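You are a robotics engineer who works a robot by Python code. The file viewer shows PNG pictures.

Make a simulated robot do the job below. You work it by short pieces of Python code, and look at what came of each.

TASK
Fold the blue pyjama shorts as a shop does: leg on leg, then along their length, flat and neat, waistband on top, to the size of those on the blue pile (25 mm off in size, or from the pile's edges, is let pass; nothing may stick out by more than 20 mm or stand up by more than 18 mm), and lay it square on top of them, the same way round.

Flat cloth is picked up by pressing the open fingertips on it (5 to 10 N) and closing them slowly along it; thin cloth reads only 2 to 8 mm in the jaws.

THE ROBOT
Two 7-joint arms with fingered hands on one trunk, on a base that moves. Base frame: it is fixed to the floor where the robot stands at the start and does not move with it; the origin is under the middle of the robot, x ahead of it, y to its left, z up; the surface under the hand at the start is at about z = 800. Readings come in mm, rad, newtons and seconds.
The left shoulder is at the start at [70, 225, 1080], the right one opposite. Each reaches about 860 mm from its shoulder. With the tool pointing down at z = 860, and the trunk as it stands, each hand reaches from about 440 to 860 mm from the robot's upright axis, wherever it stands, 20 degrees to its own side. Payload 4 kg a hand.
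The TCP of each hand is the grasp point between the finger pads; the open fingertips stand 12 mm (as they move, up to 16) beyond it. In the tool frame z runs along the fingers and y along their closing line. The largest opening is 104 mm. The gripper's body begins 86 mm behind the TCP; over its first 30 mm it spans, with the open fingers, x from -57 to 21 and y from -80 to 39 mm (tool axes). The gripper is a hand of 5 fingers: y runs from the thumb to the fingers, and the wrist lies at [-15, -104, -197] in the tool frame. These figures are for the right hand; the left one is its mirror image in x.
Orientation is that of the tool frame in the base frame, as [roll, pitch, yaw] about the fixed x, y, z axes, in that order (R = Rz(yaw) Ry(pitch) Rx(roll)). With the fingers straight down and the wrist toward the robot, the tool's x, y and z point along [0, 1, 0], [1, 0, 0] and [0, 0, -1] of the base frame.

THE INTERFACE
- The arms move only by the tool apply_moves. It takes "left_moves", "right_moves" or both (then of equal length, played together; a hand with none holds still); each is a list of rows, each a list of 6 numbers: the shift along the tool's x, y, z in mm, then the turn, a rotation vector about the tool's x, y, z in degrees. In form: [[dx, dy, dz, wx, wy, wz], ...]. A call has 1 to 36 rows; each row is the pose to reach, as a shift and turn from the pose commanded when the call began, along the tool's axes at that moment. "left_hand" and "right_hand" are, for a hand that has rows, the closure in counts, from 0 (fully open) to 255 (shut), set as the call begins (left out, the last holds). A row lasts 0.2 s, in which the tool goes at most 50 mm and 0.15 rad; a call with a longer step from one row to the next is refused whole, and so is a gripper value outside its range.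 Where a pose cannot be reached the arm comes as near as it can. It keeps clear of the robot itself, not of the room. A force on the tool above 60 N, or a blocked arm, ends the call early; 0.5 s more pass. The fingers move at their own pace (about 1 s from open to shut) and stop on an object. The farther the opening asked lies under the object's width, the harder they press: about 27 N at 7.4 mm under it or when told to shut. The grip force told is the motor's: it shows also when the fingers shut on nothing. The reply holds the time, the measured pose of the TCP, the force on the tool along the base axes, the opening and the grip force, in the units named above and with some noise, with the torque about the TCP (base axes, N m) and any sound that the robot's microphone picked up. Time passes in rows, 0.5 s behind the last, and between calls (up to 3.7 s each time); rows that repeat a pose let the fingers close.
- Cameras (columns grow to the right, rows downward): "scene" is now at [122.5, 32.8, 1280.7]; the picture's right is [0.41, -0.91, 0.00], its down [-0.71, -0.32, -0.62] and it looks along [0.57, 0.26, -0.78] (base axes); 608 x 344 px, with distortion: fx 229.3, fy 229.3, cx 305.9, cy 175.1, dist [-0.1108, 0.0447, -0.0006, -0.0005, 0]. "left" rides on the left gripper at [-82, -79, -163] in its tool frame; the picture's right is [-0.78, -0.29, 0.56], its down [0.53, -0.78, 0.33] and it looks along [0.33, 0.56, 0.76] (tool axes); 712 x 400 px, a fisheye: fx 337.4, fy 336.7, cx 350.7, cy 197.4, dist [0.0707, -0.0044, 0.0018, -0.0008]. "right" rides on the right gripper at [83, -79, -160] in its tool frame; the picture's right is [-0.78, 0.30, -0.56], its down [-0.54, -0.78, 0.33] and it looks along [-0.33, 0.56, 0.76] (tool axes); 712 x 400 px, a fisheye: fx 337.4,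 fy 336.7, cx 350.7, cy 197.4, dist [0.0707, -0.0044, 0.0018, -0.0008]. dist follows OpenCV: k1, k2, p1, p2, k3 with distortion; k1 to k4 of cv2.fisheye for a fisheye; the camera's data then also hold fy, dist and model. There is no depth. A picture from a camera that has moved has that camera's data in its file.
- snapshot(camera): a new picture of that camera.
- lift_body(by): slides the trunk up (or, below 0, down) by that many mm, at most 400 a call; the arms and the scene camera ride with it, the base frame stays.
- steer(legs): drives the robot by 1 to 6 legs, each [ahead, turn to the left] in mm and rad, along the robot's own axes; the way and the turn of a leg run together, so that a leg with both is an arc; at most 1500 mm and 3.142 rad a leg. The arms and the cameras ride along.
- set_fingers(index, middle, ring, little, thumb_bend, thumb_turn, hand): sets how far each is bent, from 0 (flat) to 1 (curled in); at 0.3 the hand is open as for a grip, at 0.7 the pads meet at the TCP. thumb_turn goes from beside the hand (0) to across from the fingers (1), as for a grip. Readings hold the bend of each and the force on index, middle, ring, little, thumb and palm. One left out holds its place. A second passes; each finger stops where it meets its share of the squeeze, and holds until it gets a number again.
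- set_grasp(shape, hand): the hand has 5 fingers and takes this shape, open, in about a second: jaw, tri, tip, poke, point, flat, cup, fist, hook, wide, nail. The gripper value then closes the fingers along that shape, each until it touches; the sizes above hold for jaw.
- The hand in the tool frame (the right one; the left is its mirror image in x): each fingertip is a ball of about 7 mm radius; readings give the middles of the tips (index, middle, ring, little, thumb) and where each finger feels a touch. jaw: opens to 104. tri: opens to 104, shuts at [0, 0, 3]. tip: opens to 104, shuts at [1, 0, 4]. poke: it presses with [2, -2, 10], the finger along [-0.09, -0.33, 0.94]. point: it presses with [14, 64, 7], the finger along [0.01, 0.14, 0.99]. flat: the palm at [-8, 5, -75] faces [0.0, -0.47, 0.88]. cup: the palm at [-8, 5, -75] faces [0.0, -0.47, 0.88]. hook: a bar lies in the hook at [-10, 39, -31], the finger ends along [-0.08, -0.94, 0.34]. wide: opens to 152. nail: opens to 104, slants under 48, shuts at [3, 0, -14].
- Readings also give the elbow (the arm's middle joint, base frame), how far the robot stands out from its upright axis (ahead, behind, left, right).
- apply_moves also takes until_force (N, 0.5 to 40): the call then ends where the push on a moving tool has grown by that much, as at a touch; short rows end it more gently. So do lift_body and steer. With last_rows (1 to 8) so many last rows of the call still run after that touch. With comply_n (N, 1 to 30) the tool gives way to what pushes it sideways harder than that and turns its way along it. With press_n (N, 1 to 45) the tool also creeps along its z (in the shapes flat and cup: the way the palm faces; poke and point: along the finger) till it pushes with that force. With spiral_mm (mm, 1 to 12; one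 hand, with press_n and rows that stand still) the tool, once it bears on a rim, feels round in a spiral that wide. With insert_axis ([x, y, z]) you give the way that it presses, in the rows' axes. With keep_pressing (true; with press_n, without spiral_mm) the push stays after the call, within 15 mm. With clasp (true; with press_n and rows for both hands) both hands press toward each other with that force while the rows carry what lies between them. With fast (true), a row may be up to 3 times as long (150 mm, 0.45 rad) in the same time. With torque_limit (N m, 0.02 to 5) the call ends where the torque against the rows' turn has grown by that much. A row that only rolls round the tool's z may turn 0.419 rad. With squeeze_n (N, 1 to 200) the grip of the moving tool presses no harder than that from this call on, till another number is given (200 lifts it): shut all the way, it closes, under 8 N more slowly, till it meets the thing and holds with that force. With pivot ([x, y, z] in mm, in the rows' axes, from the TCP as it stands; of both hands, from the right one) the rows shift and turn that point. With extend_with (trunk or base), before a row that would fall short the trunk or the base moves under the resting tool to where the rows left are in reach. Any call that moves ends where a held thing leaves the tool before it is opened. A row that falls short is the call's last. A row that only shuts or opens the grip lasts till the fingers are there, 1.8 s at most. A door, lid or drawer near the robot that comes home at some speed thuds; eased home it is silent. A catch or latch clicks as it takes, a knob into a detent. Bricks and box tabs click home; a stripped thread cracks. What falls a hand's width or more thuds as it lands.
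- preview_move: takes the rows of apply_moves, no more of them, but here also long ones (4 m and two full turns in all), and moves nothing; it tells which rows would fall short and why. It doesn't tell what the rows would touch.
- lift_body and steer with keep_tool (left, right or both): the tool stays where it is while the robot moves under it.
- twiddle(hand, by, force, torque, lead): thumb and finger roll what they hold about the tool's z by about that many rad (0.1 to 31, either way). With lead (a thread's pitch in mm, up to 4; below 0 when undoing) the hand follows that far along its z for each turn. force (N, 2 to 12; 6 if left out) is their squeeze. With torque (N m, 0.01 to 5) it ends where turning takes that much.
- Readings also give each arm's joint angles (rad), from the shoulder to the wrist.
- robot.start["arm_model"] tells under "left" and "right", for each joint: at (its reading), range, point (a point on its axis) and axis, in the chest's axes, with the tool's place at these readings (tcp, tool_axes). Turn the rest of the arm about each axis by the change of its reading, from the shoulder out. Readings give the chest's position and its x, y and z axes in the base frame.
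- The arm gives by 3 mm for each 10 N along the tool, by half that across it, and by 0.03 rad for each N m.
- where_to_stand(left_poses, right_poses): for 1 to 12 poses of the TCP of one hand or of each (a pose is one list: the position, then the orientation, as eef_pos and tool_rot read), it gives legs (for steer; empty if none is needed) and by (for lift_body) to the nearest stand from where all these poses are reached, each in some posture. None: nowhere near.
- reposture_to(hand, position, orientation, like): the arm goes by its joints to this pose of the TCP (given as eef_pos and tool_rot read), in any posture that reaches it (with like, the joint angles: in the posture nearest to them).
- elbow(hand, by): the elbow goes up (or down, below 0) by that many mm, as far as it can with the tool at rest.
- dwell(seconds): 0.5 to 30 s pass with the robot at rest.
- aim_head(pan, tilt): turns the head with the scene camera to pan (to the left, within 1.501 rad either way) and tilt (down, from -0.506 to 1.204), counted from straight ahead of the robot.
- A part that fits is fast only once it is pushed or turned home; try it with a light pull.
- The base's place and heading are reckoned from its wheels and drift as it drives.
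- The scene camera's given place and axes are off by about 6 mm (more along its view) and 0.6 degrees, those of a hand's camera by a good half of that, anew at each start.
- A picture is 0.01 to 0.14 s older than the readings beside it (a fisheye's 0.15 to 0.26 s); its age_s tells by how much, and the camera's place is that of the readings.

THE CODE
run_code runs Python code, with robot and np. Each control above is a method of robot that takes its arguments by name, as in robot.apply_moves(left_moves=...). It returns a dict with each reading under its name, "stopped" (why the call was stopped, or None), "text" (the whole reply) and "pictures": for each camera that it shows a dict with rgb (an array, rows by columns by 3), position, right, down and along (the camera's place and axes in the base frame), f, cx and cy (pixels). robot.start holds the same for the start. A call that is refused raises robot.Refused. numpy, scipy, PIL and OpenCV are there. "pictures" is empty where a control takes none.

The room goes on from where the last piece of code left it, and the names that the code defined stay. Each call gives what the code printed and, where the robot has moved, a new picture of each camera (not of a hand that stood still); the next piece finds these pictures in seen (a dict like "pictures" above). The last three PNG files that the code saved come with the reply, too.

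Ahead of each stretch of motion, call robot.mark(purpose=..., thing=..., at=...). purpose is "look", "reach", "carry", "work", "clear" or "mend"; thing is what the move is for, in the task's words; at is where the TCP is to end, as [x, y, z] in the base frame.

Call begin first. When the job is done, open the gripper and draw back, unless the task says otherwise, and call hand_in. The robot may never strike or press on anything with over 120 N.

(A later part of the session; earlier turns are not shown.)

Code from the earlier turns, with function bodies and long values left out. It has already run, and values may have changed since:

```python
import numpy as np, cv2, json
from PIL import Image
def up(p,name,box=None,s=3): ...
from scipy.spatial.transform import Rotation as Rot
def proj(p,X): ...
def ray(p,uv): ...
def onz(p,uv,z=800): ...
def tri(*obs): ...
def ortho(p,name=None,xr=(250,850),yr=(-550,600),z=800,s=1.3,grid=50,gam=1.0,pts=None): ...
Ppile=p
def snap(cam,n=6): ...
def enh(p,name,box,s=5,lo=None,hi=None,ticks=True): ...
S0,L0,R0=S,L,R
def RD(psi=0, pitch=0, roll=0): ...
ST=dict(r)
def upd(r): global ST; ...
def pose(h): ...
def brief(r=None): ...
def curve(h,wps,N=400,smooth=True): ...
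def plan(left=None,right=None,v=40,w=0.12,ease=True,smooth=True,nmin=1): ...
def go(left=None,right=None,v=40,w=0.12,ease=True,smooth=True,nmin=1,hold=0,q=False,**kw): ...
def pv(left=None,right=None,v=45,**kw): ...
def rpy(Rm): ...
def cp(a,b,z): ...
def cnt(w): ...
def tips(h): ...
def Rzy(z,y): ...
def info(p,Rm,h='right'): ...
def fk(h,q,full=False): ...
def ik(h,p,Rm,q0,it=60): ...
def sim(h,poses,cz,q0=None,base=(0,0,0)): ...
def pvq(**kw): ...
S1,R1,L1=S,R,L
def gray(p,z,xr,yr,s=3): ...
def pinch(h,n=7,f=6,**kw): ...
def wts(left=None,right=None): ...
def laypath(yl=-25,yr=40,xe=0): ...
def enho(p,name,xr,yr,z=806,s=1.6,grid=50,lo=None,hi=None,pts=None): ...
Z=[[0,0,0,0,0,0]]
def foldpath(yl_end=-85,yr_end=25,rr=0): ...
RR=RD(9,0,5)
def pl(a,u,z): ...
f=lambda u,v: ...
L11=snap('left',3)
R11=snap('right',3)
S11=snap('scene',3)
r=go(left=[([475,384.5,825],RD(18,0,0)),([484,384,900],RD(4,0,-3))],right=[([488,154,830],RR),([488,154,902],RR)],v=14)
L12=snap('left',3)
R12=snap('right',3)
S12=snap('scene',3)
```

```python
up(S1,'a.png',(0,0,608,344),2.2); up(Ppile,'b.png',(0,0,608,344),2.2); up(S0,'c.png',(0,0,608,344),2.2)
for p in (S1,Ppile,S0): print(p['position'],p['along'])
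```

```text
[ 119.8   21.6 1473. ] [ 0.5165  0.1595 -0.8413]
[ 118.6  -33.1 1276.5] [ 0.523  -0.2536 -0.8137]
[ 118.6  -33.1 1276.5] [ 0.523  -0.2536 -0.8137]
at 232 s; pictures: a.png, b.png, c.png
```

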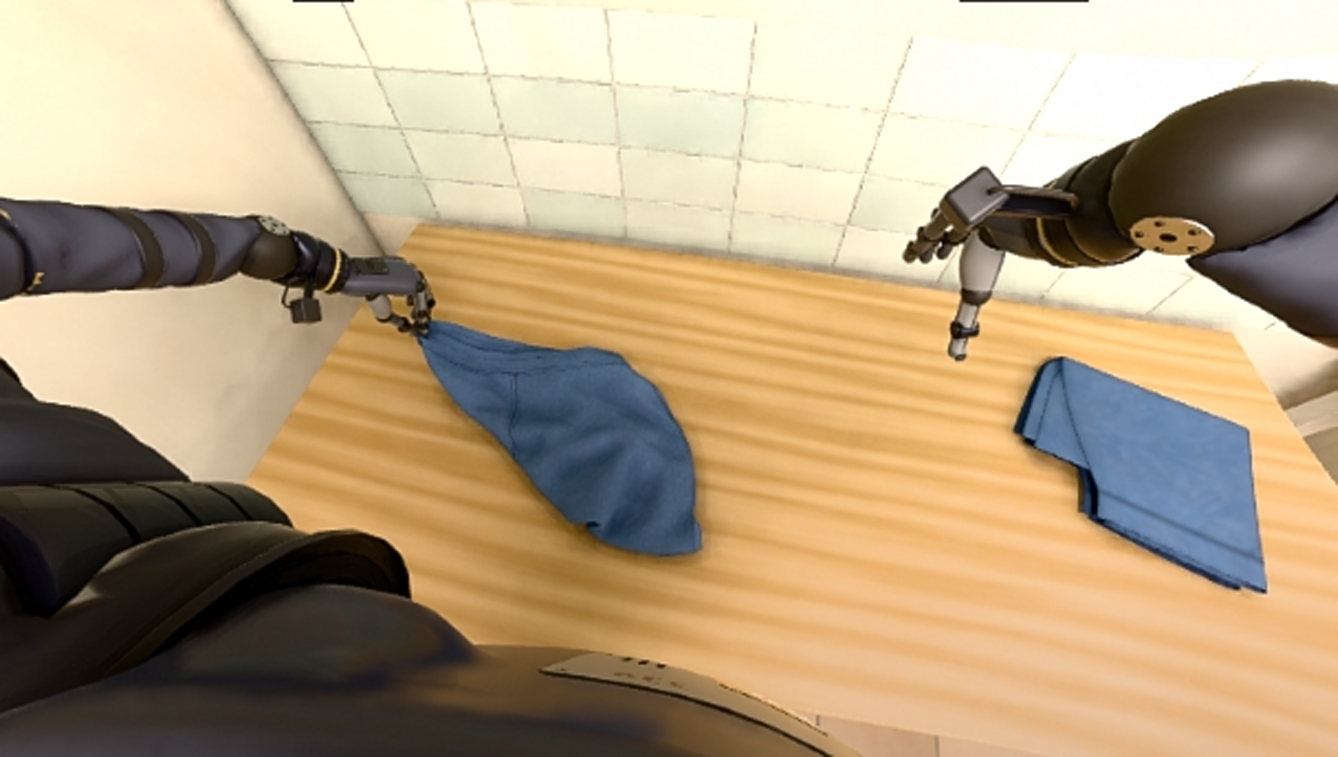

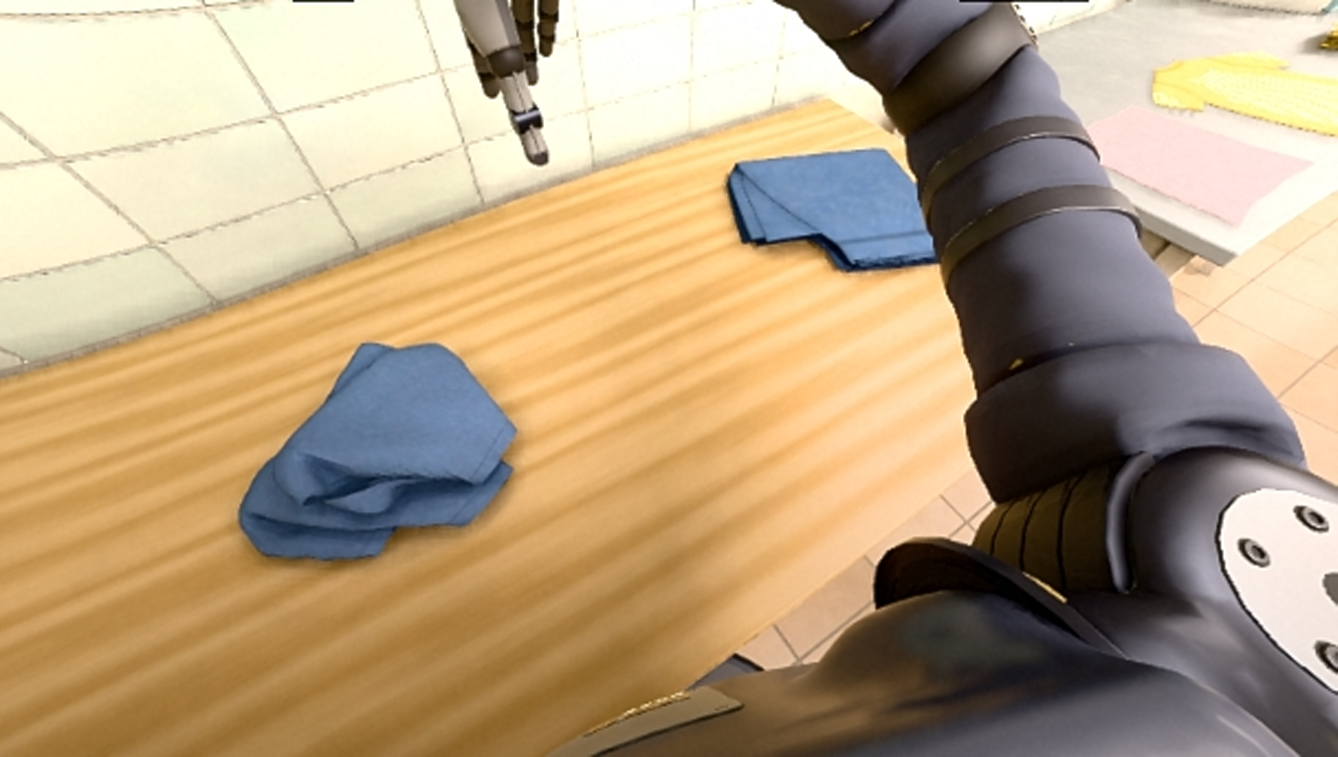

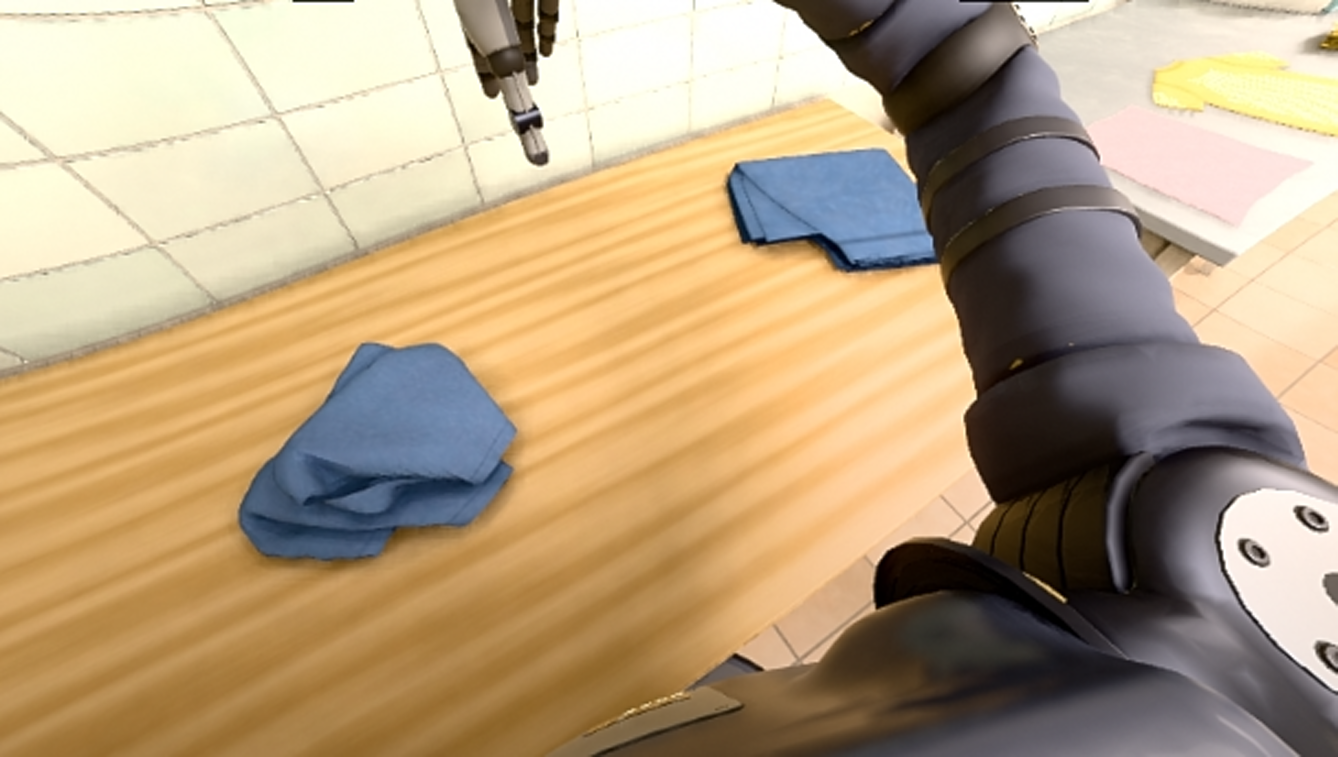

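```python
def rb(x,y,z,psi=0,pitch=0,roll=0):
    bx,by,th=ST['robot x, y, heading']; c,s=np.cos(th),np.sin(th)
    return ([bx+c*x-s*y,by+s*x+c*y,z],RD(psi+np.degrees(th),pitch,roll))
for h in('left','right'):
    p,Rm=pose(h); bx,by,th=ST['robot x, y, heading']; B=Rot.from_euler('z',th).as_matrix(); print(h,B.T@(p-[bx,by,0]))
for pit0,pit1,psl,psr in((0,0,0,5),(-10,-20,0,5),(-15,-30,0,0),(-15,-40,0,0)):
    print(pit0,pit1)
    Lw=[rb(540,230,1000,psl-6,0,-3),rb(480,115,1140,psl,pit0,-3),rb(405,115,1105,psl,pit0,-3),rb(550,115,975,psl,(pit0+pit1)/2,-3),rb(690,115,850,psl,pit1,-3)]
    Rw=[rb(505,2,1000,psr,0,5),rb(480,-115,1140,psr,pit0,5),rb(405,-115,1105,psr,pit0,5),rb(550,-115,975,psr,(pit0+pit1)/2,5),rb(690,-115,850,psr,pit1,5)]
    pvq(left=Lw,right=Rw,v=40)
    b=(ST['robot x, y, heading'][0],ST['robot x, y, heading'][1],np.degrees(ST['robot x, y, heading'][2]))
    sim('left',Lw,1220,None,b); sim('right',Rw,1220,None,b)
```

```text
left [563.28428116 252.90970443 896.        ]
right [512.25651397  28.07764049 899.5       ]
0 0
22 ['every row is in reach']
left [ 467.  357. 1000.] err 0 0.0 [ 0.74  0.83 -0.58  2.03  0.81 -1.51  0.67]
left [ 437.  231. 1140.] err 0 0.0 [ 1.7   0.75 -1.3   2.16  1.21 -1.65  1.37]
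left [ 364.  213. 1105.] err 0 0.0 [ 1.89  0.81 -1.56  2.44  1.26 -1.55  1.65]
left [505. 248. 975.] err 0 0.0 [ 1.54  0.72 -1.69  1.97  0.86 -1.24  1.42]
left [640. 281. 850.] err 0 0.0 [ 1.29  0.42 -1.65  1.2   0.83 -0.87  1.1 ]
right [ 488.  127. 1000.] err 0 0.0 [ 1.53  0.44 -1.61  1.99 -2.27  1.4  -1.59]
right [ 492.    7. 1140.] err 0 0.0 [ 1.88  0.82 -1.52  2.16 -1.83  1.42 -1.82]
right [ 419.  -11. 1105.] err 0 0.0 [ 1.93  0.88 -1.61  2.44 -1.88  1.43 -1.58]
right [560.  24. 975.] err 0 0.0 [ 1.59  0.75 -1.75  1.97 -2.24  1.11 -1.79]
right [696.  58. 850.] err 0 0.0 [ 1.37  0.44 -1.8   1.19 -2.16  0.72 -2.1 ]
-10 -20
22 ['every row is in reach']
left [ 467.  357. 1000.] err 0 0.0 [ 0.74  0.83 -0.58  2.03  0.81 -1.51  0.67]
left [ 437.  231. 1140.] err 0 0.0 [ 1.76  0.72 -1.36  2.02  1.4  -1.64  1.3 ]
left [ 364.  213. 1105.] err 0 0.0 [ 1.91  0.8  -1.57  2.31  1.45 -1.52  1.54]
left [505. 248. 975.] err 0 0.0 [ 1.59  0.65 -1.68  1.76  1.23 -1.27  1.2 ]
left [640. 281. 850.] err 0 0.0 [ 1.33  0.21 -1.6   0.71  1.35 -1.07  0.59]
right [ 488.  127. 1000.] err 0 0.0 [ 1.53  0.44 -1.61  1.99 -2.27  1.4  -1.59]
right [ 492.    7. 1140.] err 0 0.0 [ 1.9   0.77 -1.53  2.02 -1.65  1.46 -1.92]
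right [ 419.  -11. 1105.] err 0 0.0 [ 1.95  0.85 -1.61  2.31 -1.67  1.42 -1.7 ]
right [560.  24. 975.] err 0 0.0 [ 1.63  0.67 -1.73  1.76 -1.86  1.18 -2.03]
right [696.  58. 850.] err 0 0.0 [ 1.35  0.21 -1.67  0.7  -1.66  1.02 -2.66]
-15 -30
22 ['left hand would fall short: row 22 (row 22: the arm is stretched; short by 7.0 mm and 0.0 rad; the last pose is in reach with the trunk moved by -50.0 mm; with extend_with the robot looks for a place from which the rows are in reach)', 'right hand would fall short: row 22 (row 22: joint 4 at its end (1 is at the shoulder); short by 8.0 mm and 0.0 rad; the last pose is in reach with the trunk moved by -50.0 mm; with extend_with the robot looks for a place from which the rows are in reach)']
left [ 467.  357. 1000.] err 0 0.0 [ 0.74  0.83 -0.58  2.03  0.81 -1.51  0.67]
left [ 437.  231. 1140.] err 0 0.0 [ 1.79  0.7  -1.4   1.94  1.49 -1.64  1.26]
left [ 364.  213. 1105.] err 0 0.0 [ 1.92  0.79 -1.58  2.24  1.54 -1.52  1.48]
left [505. 248. 975.] err 0 0.0 [ 1.6   0.6  -1.69  1.64  1.39 -1.31  1.1 ]
left [640. 281. 850.] err 10 0.0 [ 1.33 -0.1  -1.57  0.05  1.56 -1.21  0.19]
right [ 488.  127. 1000.] err 0 0.0 [ 1.56  0.41 -1.64  1.98 -2.26  1.45 -1.48]
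right [ 492.    7. 1140.] err 0 0.0 [ 1.94  0.73 -1.58  1.95 -1.57  1.49 -1.87]
right [ 419.  -11. 1105.] err 0 0.0 [ 1.99  0.81 -1.66  2.25 -1.59  1.44 -1.65]
right [560.  24. 975.] err 0 0.0 [ 1.64  0.61 -1.75  1.64 -1.71  1.24 -2.03]
right [696.  58. 850.] err 9 0.0 [ 1.34 -0.09 -1.63  0.07 -1.5   1.2  -2.95]
-15 -40
22 ['left hand would fall short: row 21, 22 (row 21: the arm is stretched; short by 23.0 mm and 0.035 rad; no clear posture reaches the last pose from here; it does with the base 100.0 mm ahead and 0.0 to the left; it does with the tool turned by [0.14, -0.506, 0.017] rad about the base axes; with extend_with the robot looks for a place from which the rows are in reach)', 'right hand would fall short: row 21, 22 (row 21: the arm is stretched; short by 23.0 mm and 0.035 rad; no clear posture reaches the last pose from here; it does with the base 100.0 mm ahead and 0.0 to the left; it does with the tool turned by [0.349, -0.297, -0.262] rad about the base axes; with extend_with the robot looks for a place from which the rows are in reach)']
left [ 467.  357. 1000.] err 0 0.0 [ 0.74  0.83 -0.58  2.03  0.81 -1.51  0.67]
left [ 437.  231. 1140.] err 0 0.0 [ 1.79  0.7  -1.4   1.94  1.49 -1.64  1.26]
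left [ 364.  213. 1105.] err 0 0.0 [ 1.92  0.79 -1.58  2.24  1.54 -1.52  1.48]
left [505. 248. 975.] err 0 0.0 [ 1.61  0.57 -1.69  1.55  1.49 -1.34  1.03]
left [640. 281. 850.] err 48 0.02 [ 1.35  0.05 -1.66  0.35  1.65 -1.35  0.34]
right [ 488.  127. 1000.] err 0 0.0 [ 1.56  0.41 -1.64  1.98 -2.26  1.45 -1.48]
right [ 492.    7. 1140.] err 0 0.0 [ 1.94  0.73 -1.58  1.95 -1.57  1.49 -1.87]
right [ 419.  -11. 1105.] err 0 0.0 [ 1.99  0.81 -1.66  2.25 -1.59  1.44 -1.65]
right [560.  24. 975.] err 0 0.0 [ 1.64  0.58 -1.74  1.55 -1.61  1.29 -2.11]
right [696.  58. 850.] err 47 0.03 [ 1.36  0.06 -1.7   0.35 -1.42  1.33 -2.8 ]
at 232 s; pictures: scene
```

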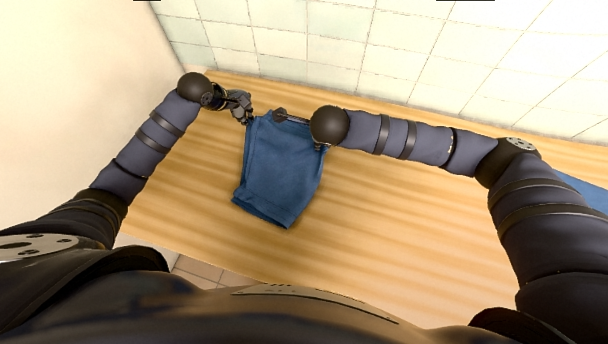

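```python
robot.mark(purpose="carry",thing="blue pyjama shorts",at=[456,235,1135])
Lw=[([484,385,980],RD(4,0,-3)),([484,383,1075],RD(4,-3,-3)),rb(500,116,1135,0,-8,-3)]
Rw=[([489,154,983],RR),([489,152,1078],RD(10,-3,5)),rb(500,-115,1138,5,-8,5)]
m=plan(Lw,Rw,v=24)
pl_,Rl_=pose('left'); pr_,Rr_=pose('right')
print([round(np.linalg.norm(pl_+Rl_@np.array(a[:3])-pr_-Rr_@np.array(b[:3]))) for a,b in zip(m['left_moves'],m['right_moves'])])
r=go(left=Lw,right=Rw,v=24)
L13=snap('left',3); R13=snap('right',3); S13=snap('scene',3)
up(L13,'l13.png',(0,0,712,400),2)
up(R13,'r13.png',(0,0,712,400),2)
up(S13,'s13.png',(0,0,608,344),2.4)
```

```text
[231, 231, 231, 231, 231, 231, 231, 231, 231, 231, 230, 230, 230, 230, 230, 231]
t 235.6 stopped None
left [455.6, 236.6, 1135.1] [-3.002, 0.054, 1.817] F [-1.5, -0.8, -1.1] w 0.0 g 27.3 ff [0.0, 0.0, 0.1, 0.1, 0.0, 0.0] elb [235.0, 480.0, 1200.0]
right [511.9, 12.6, 1138.0] [-3.0, -0.086, 1.888] F [-1.9, 2.6, -1.6] w 0.0 g 26.8 ff [0.0, 0.0, 0.0, 0.1, 0.0, 0.0] elb [429.0, -324.0, 1216.0]
["left joints allow a turn about the tool's z of: [3.491, -2.443]", "right joints allow a turn about the tool's z of: [5.585, -0.873]"]
at 237 s; pictures: scene, right, left, l13.png, r13.png, s13.png
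```

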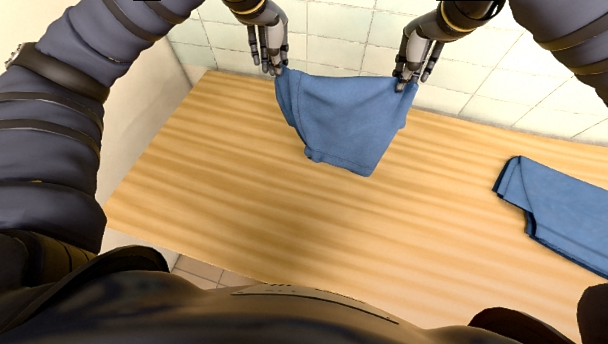

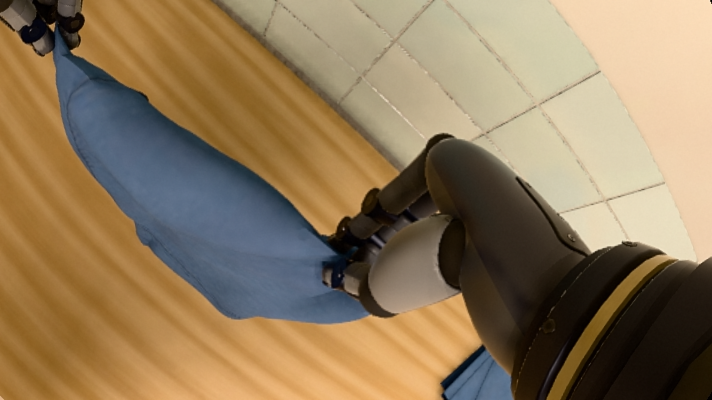

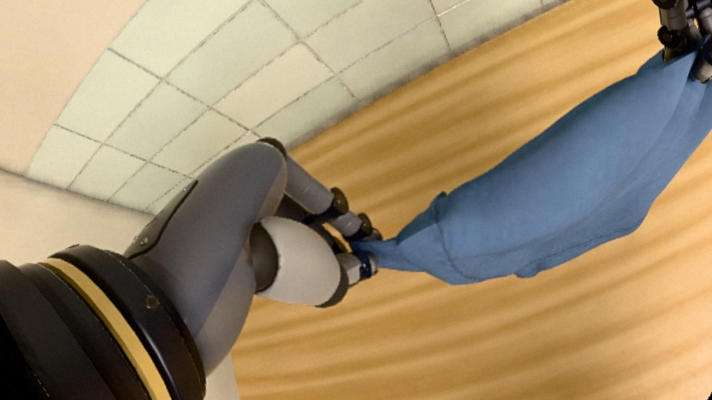

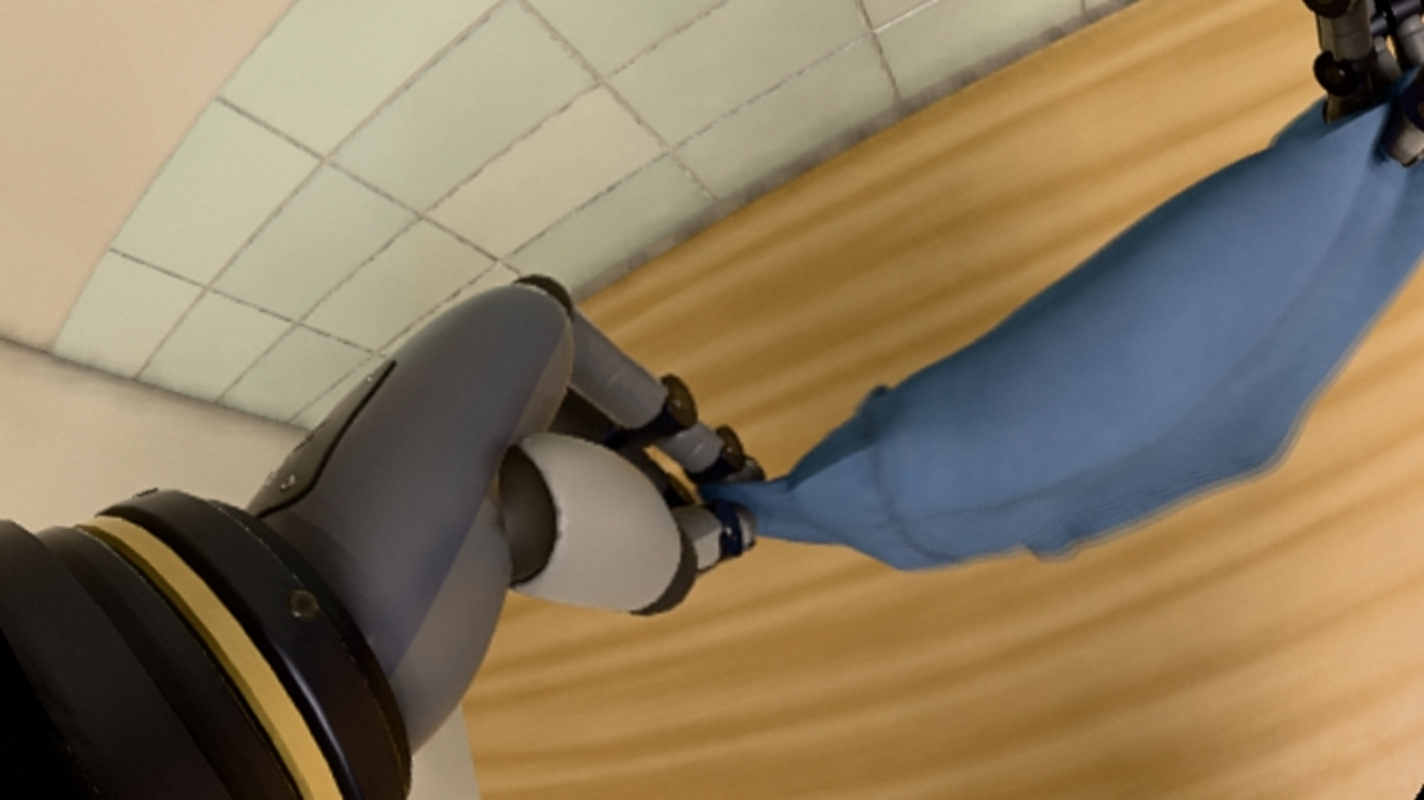

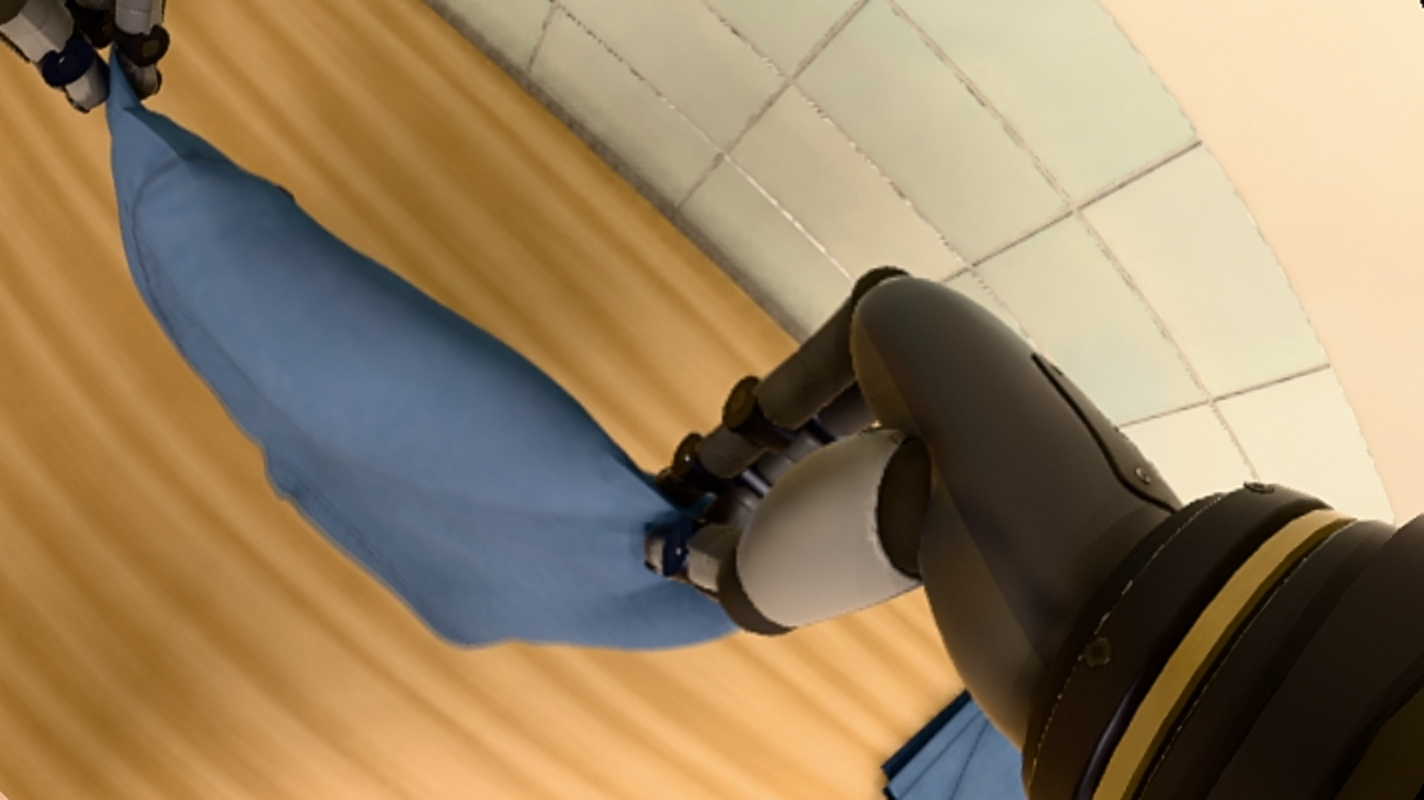

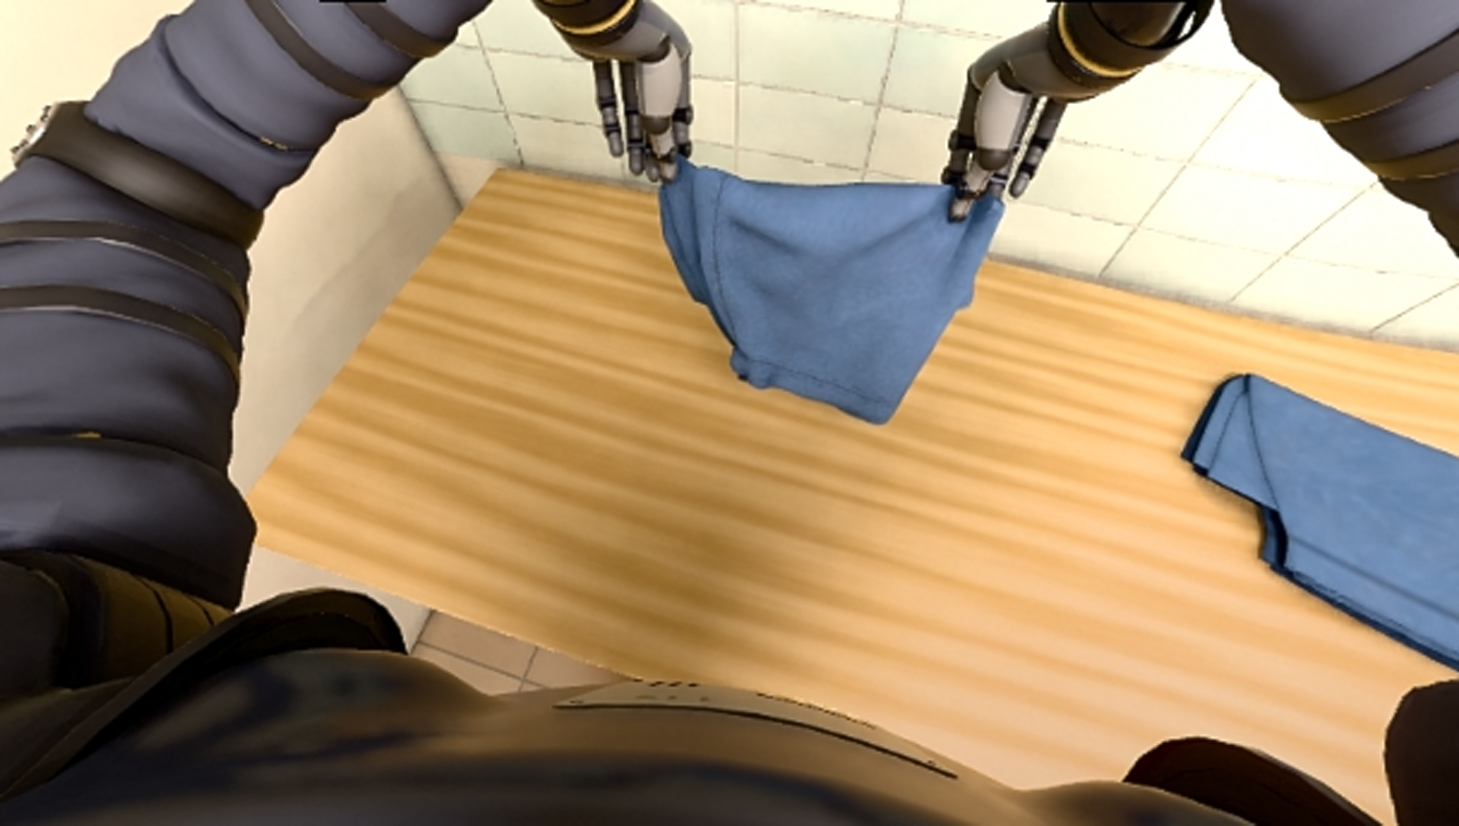

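```python
L13=snap('left',3); R13=snap('right',3); S13=snap('scene',5)
enh(S13,'s13.png',(255,50,435,190),7)
enh(L13,'l13.png',(340,20,712,310),3.5)
enh(R13,'r13.png',(20,0,400,340),3.5)
print(tips('left'),tips('right'))
```

```text
[[ 465.2  230.2 1128.5]
 [ 446.2  245.2 1135.1]
 [ 448.5  262.6 1132.4]
 [ 448.4  279.1 1144.1]
 [ 451.3  235.2 1133.9]] [[ 511.1   19.  1134.6]
 [ 517.     1.2 1132.9]
 [ 518.2  -14.  1136.3]
 [ 528.5  -28.4 1147.2]
 [ 497.5    9.3 1137.9]]
at 238 s; pictures: s13.png, l13.png, r13.png
```

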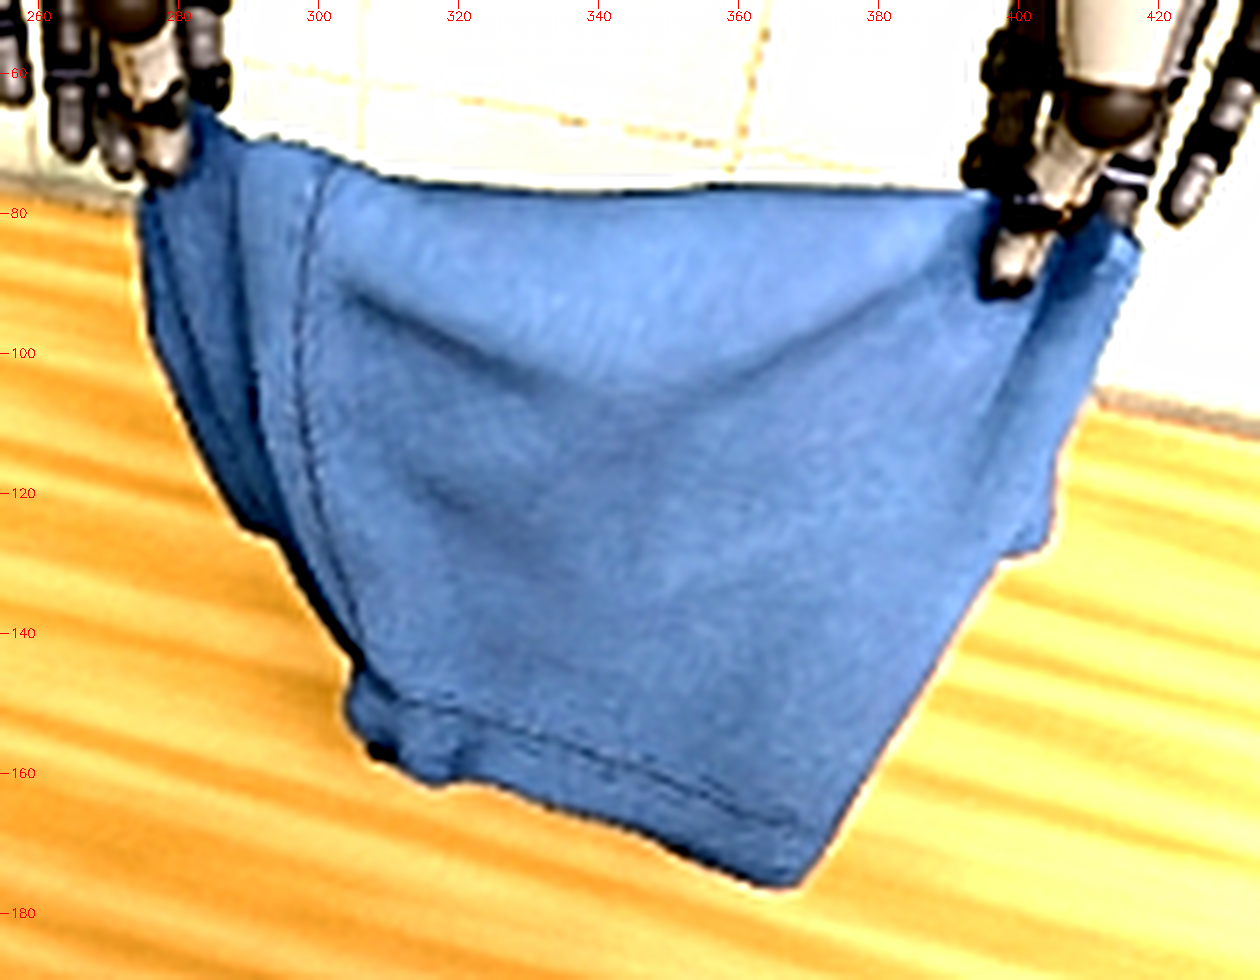

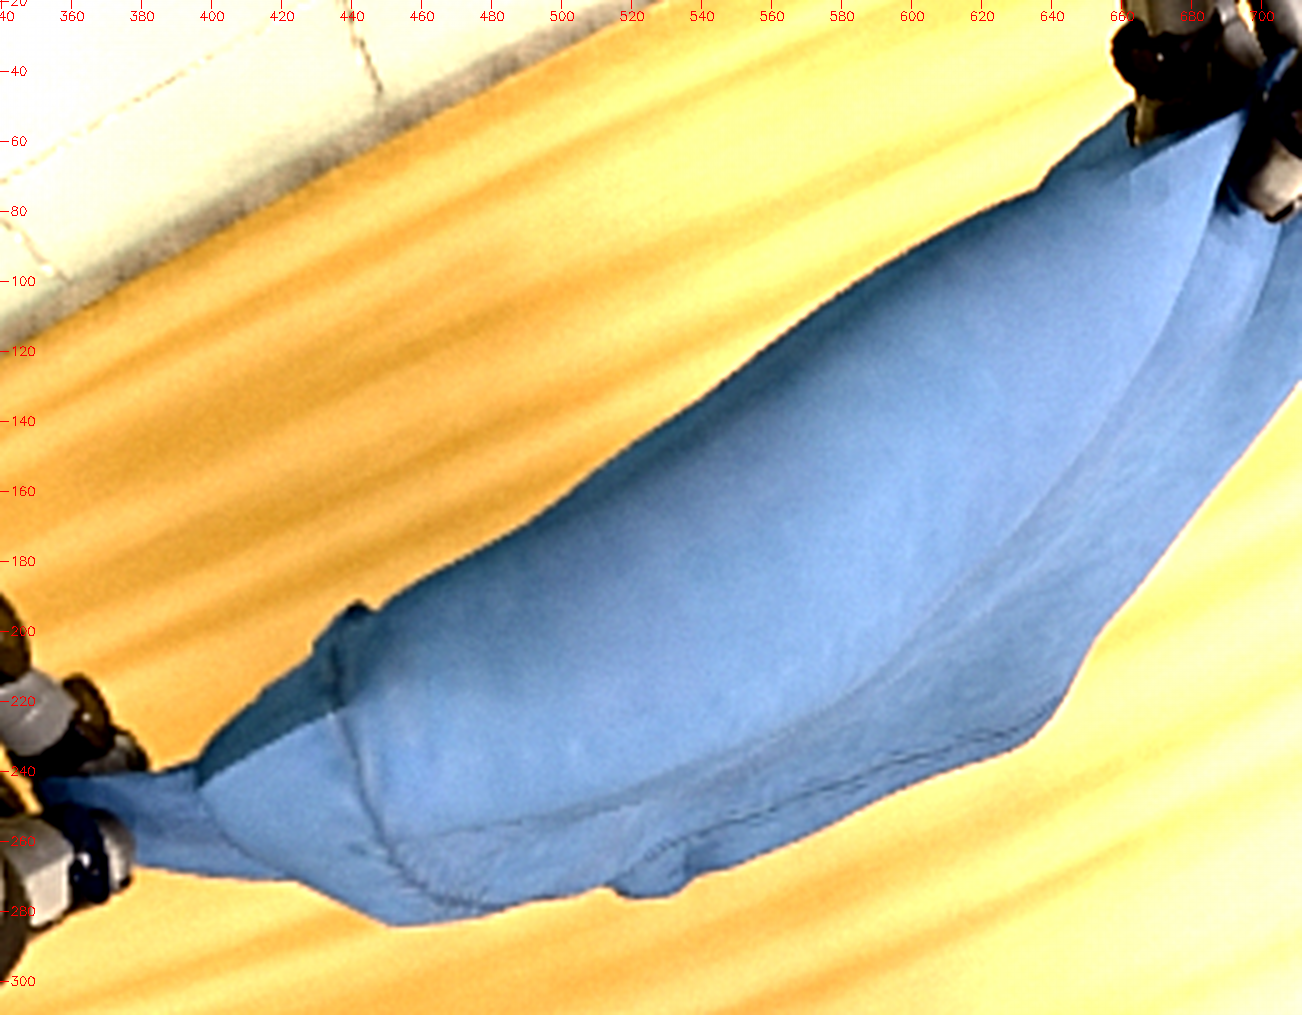

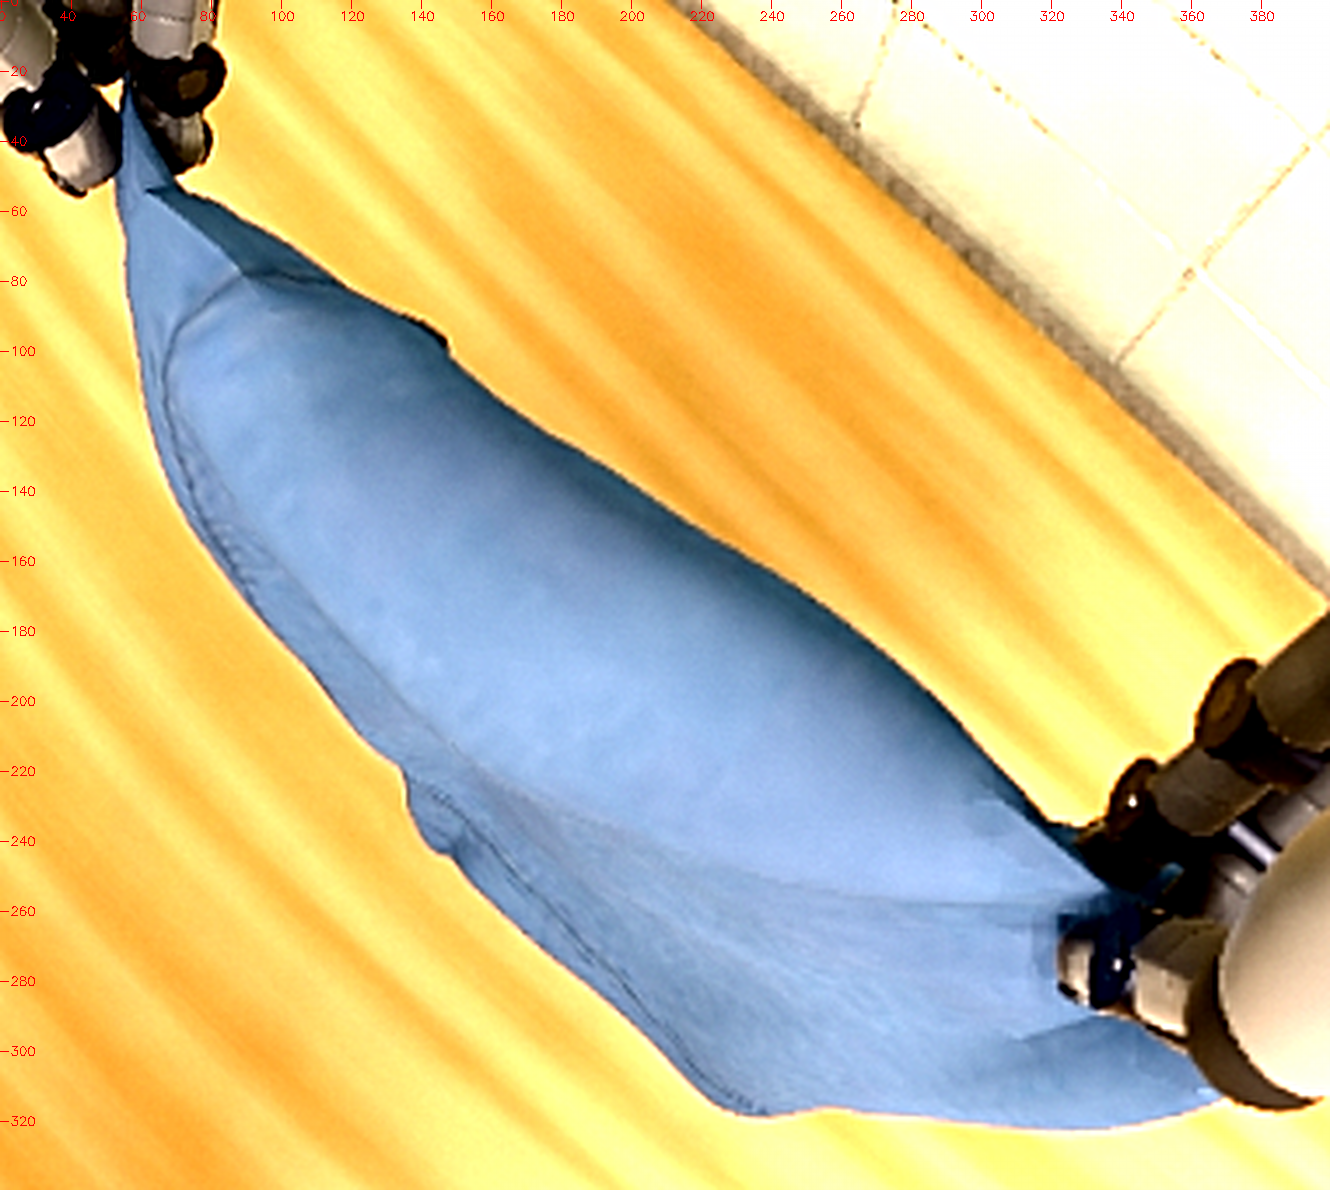

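```python
def torb(P):
    bx,by,th=ST['robot x, y, heading']; B=Rot.from_euler('z',th).as_matrix(); return (B.T@(np.array(P)-[bx,by,0])).round(0)
for nm,obs in (('waistR',((S13,(368,176)),(L13,(636,228)),(R13,(236,318)))),('waistbump',((S13,(317,162)),(L13,(531,276)),(R13,(146,243)))),('seam apex',((S13,(302,73)),(L13,(435,223)),(R13,(89,77)))),('upper edge apex',((S13,(289,70)),(L13,(396,243)),(R13,(61,54))))):
    P,e=tri(*obs); print(nm,torb(P),e)
def onx(p,uv,xr):
    o=np.array(p['position']); d=ray(p,uv); d=d[1] if isinstance(d,tuple) else d
    th=ST['robot x, y, heading'][2]; n=np.array([np.cos(th),np.sin(th),0]); b=np.array(ST['robot x, y, heading'][:2]+[0])
    return torb(o+d*((xr-(o-b)@n)/(d@n)))
for nm,uv in (('hemL',(289,125)),('hemR',(404,128)),('waistL',(305,153)),('waistL low',(308,158)),('fold R end',(417,85)),('mid apex',(345,77))):
    print(nm,[onx(S13,uv,x).tolist() for x in(490,510,530)])
```

```text
waistR [ 439. -113.  884.] [0.2, 4.5, 4.7]
waistbump [455.  26. 894.] [0.7, 3.6, 3.7]
seam apex [ 499.   69. 1134.] [2.1, 3.2, 2.9]
upper edge apex [ 499.   94. 1137.] [2.4, 3.6, 2.2]
Traceback (most recent call last):
  File "code99", line 10, in <module>
    print(nm,[onx(S13,uv,x).tolist() for x in(490,510,530)])
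              ~~~^^^^^^^^^^
  File "code99", line 8, in onx
    return torb(o+d*((xr-(o-b)@n)/(d@n)))
  File "code99", line 2, in torb
    bx,by,th=ST['robot x, y, heading']; B=Rot.from_euler('z',th).as_matrix(); return (B.T@(np.array(P)-[bx,by,0])).round(0)
                                                                                      ~~~^^~~~~~~~~~~~~~~~~~~~~~~
ValueError: matmul: Input operand 1 has a mismatch in its core dimension 0, with gufunc signature (n?,k),(k,m?)->(n?,m?) (size 1 is different from 3)
at 238 s; pictures: none, as the robot has not moved
```

```python
def onx(p,uv,xr):
    o=np.array(p['position']); P=np.array(onz(p,uv,0)).ravel(); d=P-o
    th=ST['robot x, y, heading'][2]; n=np.array([np.cos(th),np.sin(th),0]); b=np.array(list(ST['robot x, y, heading'][:2])+[0])
    return torb(o+d*((xr-(o-b)@n)/(d@n)))
for nm,uv in (('hemL',(289,125)),('hemR',(404,128)),('waistL',(305,153)),('waistL low',(308,158)),('waistR',(368,176)),('fold R end',(417,85)),('mid apex',(345,77)),('R edge',(397,130)),('R edge',(383,152))):
    print(nm,[onx(S13,uv,x).tolist() for x in(440,470,500,530)])
def front(p,name,xr,yr=(-220,200),zr=(840,1180),s=2.6):
    bx,by,th=ST['robot x, y, heading']; B=Rot.from_euler('z',th).as_matrix()
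    zs=np.arange(zr[1],zr[0],-1/s); ys=np.arange(yr[1],yr[0],-1/s); Zg,Yg=np.meshgrid(zs,ys,indexing='ij')
    Xg=xr(Zg) if callable(xr) else np.full_like(Zg,xr)
    P=np.stack([Xg,Yg,Zg],-1)@B.T+[bx,by,0]
    uv=proj(p,P).astype(np.float32); im=np.ascontiguousarray(cv2.remap(p['rgb'],uv[...,0],uv[...,1],cv2.INTER_CUBIC))
    for z in range(850,zr[1],50):
        cv2.putText(im,str(z),(2,int((zr[1]-z)*s)+4),0,0.42,(255,0,0),1)
        for y in range(-200,yr[1],50): cv2.drawMarker(im,(int((yr[1]-y)*s),int((zr[1]-z)*s)),(255,0,0),0,5,1)
    for y in range(-200,yr[1],50): cv2.putText(im,str(y),(int((yr[1]-y)*s)-14,12),0,0.42,(255,0,0),1)
    Image.fromarray(im).save(name)
front(S13,'f.png',lambda z:450+(z-890)*0.17)
_=enho(S12,'s12o.png',(150,750),(0,500),z=806,s=1.6,grid=50)
```

```text
hemL [[440.0, 91.0, 1046.0], [470.0, 98.0, 1012.0], [500.0, 106.0, 978.0], [530.0, 114.0, 943.0]]
hemR [[440.0, -138.0, 1077.0], [470.0, -152.0, 1046.0], [500.0, -166.0, 1015.0], [530.0, -179.0, 984.0]]
waistL [[440.0, 57.0, 951.0], [470.0, 62.0, 908.0], [500.0, 66.0, 865.0], [530.0, 71.0, 822.0]]
waistL low [[440.0, 49.0, 931.0], [470.0, 53.0, 886.0], [500.0, 57.0, 841.0], [530.0, 61.0, 796.0]]
waistR [[440.0, -113.0, 881.0], [470.0, -124.0, 832.0], [500.0, -136.0, 782.0], [530.0, -147.0, 732.0]]
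fold R end [[440.0, -124.0, 1177.0], [470.0, -136.0, 1155.0], [500.0, -148.0, 1133.0], [530.0, -160.0, 1112.0]]
mid apex [[440.0, -9.0, 1176.0], [470.0, -10.0, 1154.0], [500.0, -12.0, 1132.0], [530.0, -13.0, 1110.0]]
R edge [[440.0, -127.0, 1069.0], [470.0, -140.0, 1037.0], [500.0, -152.0, 1005.0], [530.0, -165.0, 973.0]]
R edge [[440.0, -121.0, 993.0], [470.0, -133.0, 954.0], [500.0, -145.0, 915.0], [530.0, -157.0, 876.0]]
at 238 s; pictures: f.png, s12o.png
```

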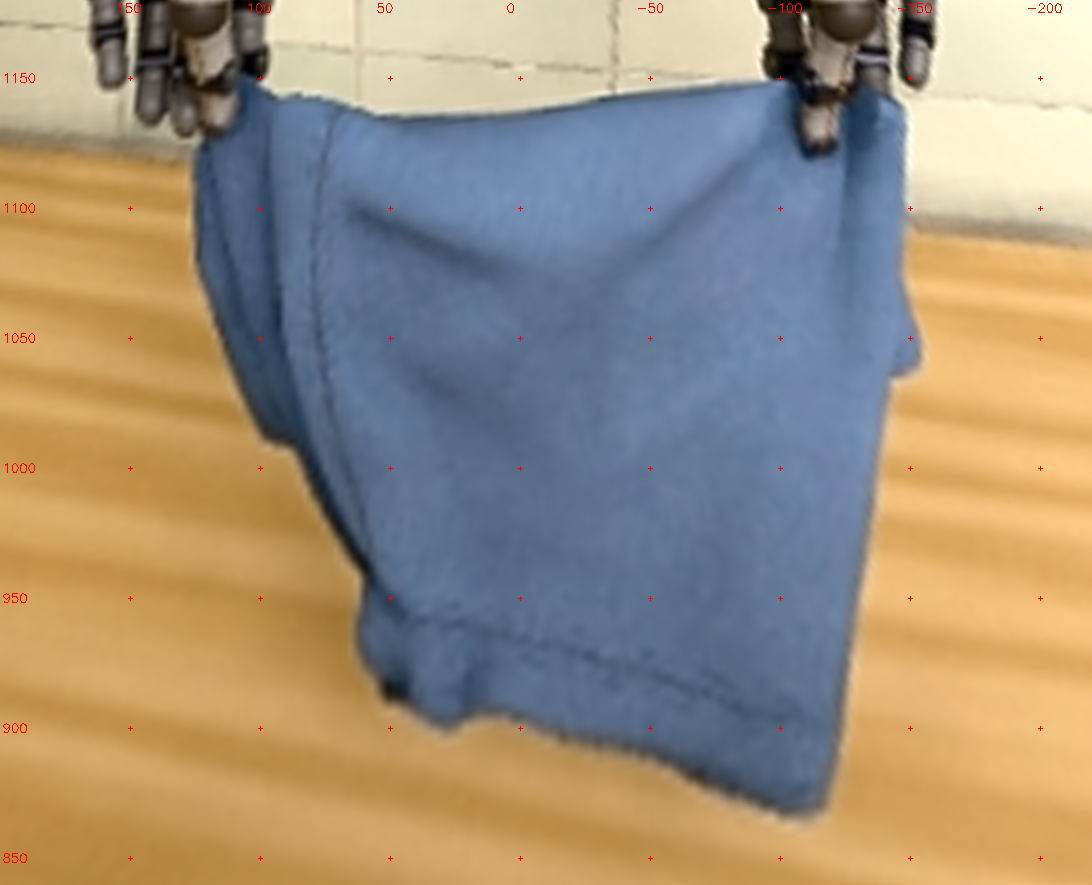

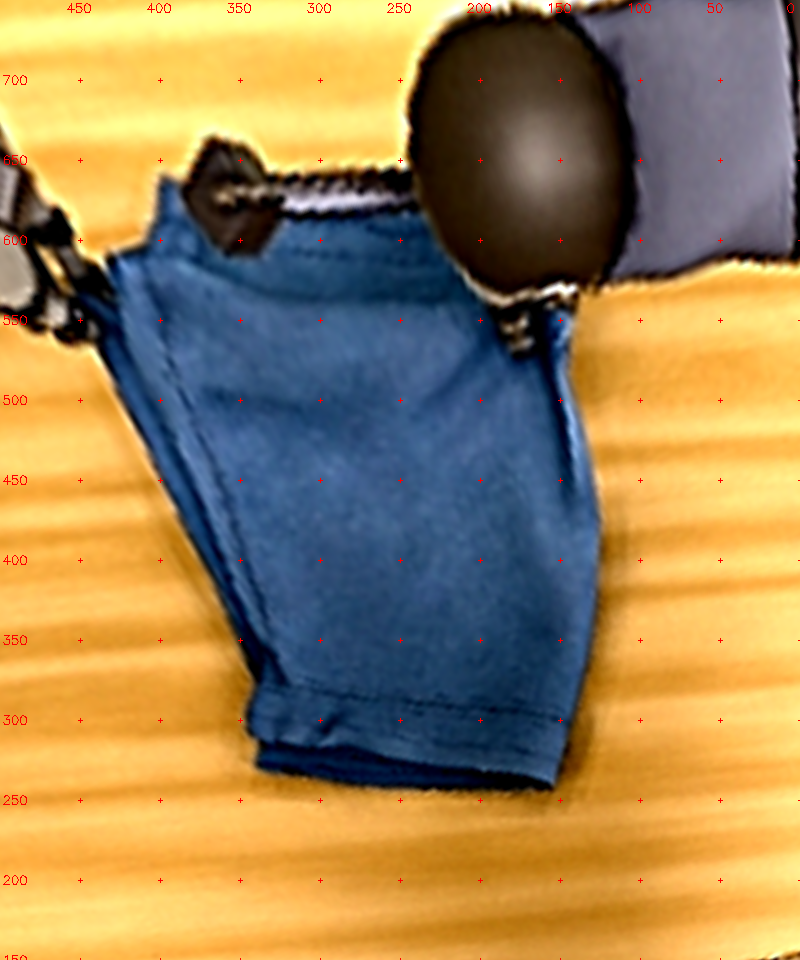

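```python
print('12 hemR',tri((L12,(570,30)),(R12,(368,172))))
print('12 hemL low',tri((L12,(357,149)),(R12,(192,24)),(S12,(270,110))))
print('12 hemL up',tri((L12,(361,167)),(R12,(176,42))))
P,e=tri((L13,(441,193)),(R13,(146,96))); print('13 up hem L?',torb(P),e,proj(S13,P))
for x in (480,500,520,540,560):
    for nm,uv in(('R',(404,128)),('L',(289,125))):
        q=onx(S13,uv,x); P=np.array(rb(*q)[0]); print(nm,q,proj(L13,P).round(),proj(R13,P).round())
up(L13,'l13.png',(560,0,712,130),7)
```

```text
12 hemR (array([622.7, 154.3, 819.2]), [1.5, 1.5])
12 hemL low (array([620. , 385.8, 825.5]), [1.1, 3.1, 2.0])
12 hemL up (array([618.4, 398. , 796.5]), [1.2, 1.2])
13 up hem L? [ 530.   58. 1088.] [2.0, 2.0] [310.52444799  82.64385619]
R [ 480. -157. 1036.] [693. 119.] [325. 317.]
L [ 480.  101. 1000.] [446. 285.] [ 84. 160.]
R [ 500. -166. 1015.] [676. 108.] [334. 302.]
L [500. 106. 978.] [437. 269.] [100. 150.]
R [ 520. -175.  994.] [661.  98.] [341. 289.]
L [520. 112. 955.] [429. 257.] [113. 142.]
R [ 540. -184.  973.] [648.  90.] [348. 278.]
L [540. 117. 932.] [423. 246.] [125. 135.]
R [ 560. -193.  953.] [637.  83.] [354. 268.]
L [560. 122. 909.] [417. 236.] [135. 129.]
at 238 s; pictures: l13.png
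```

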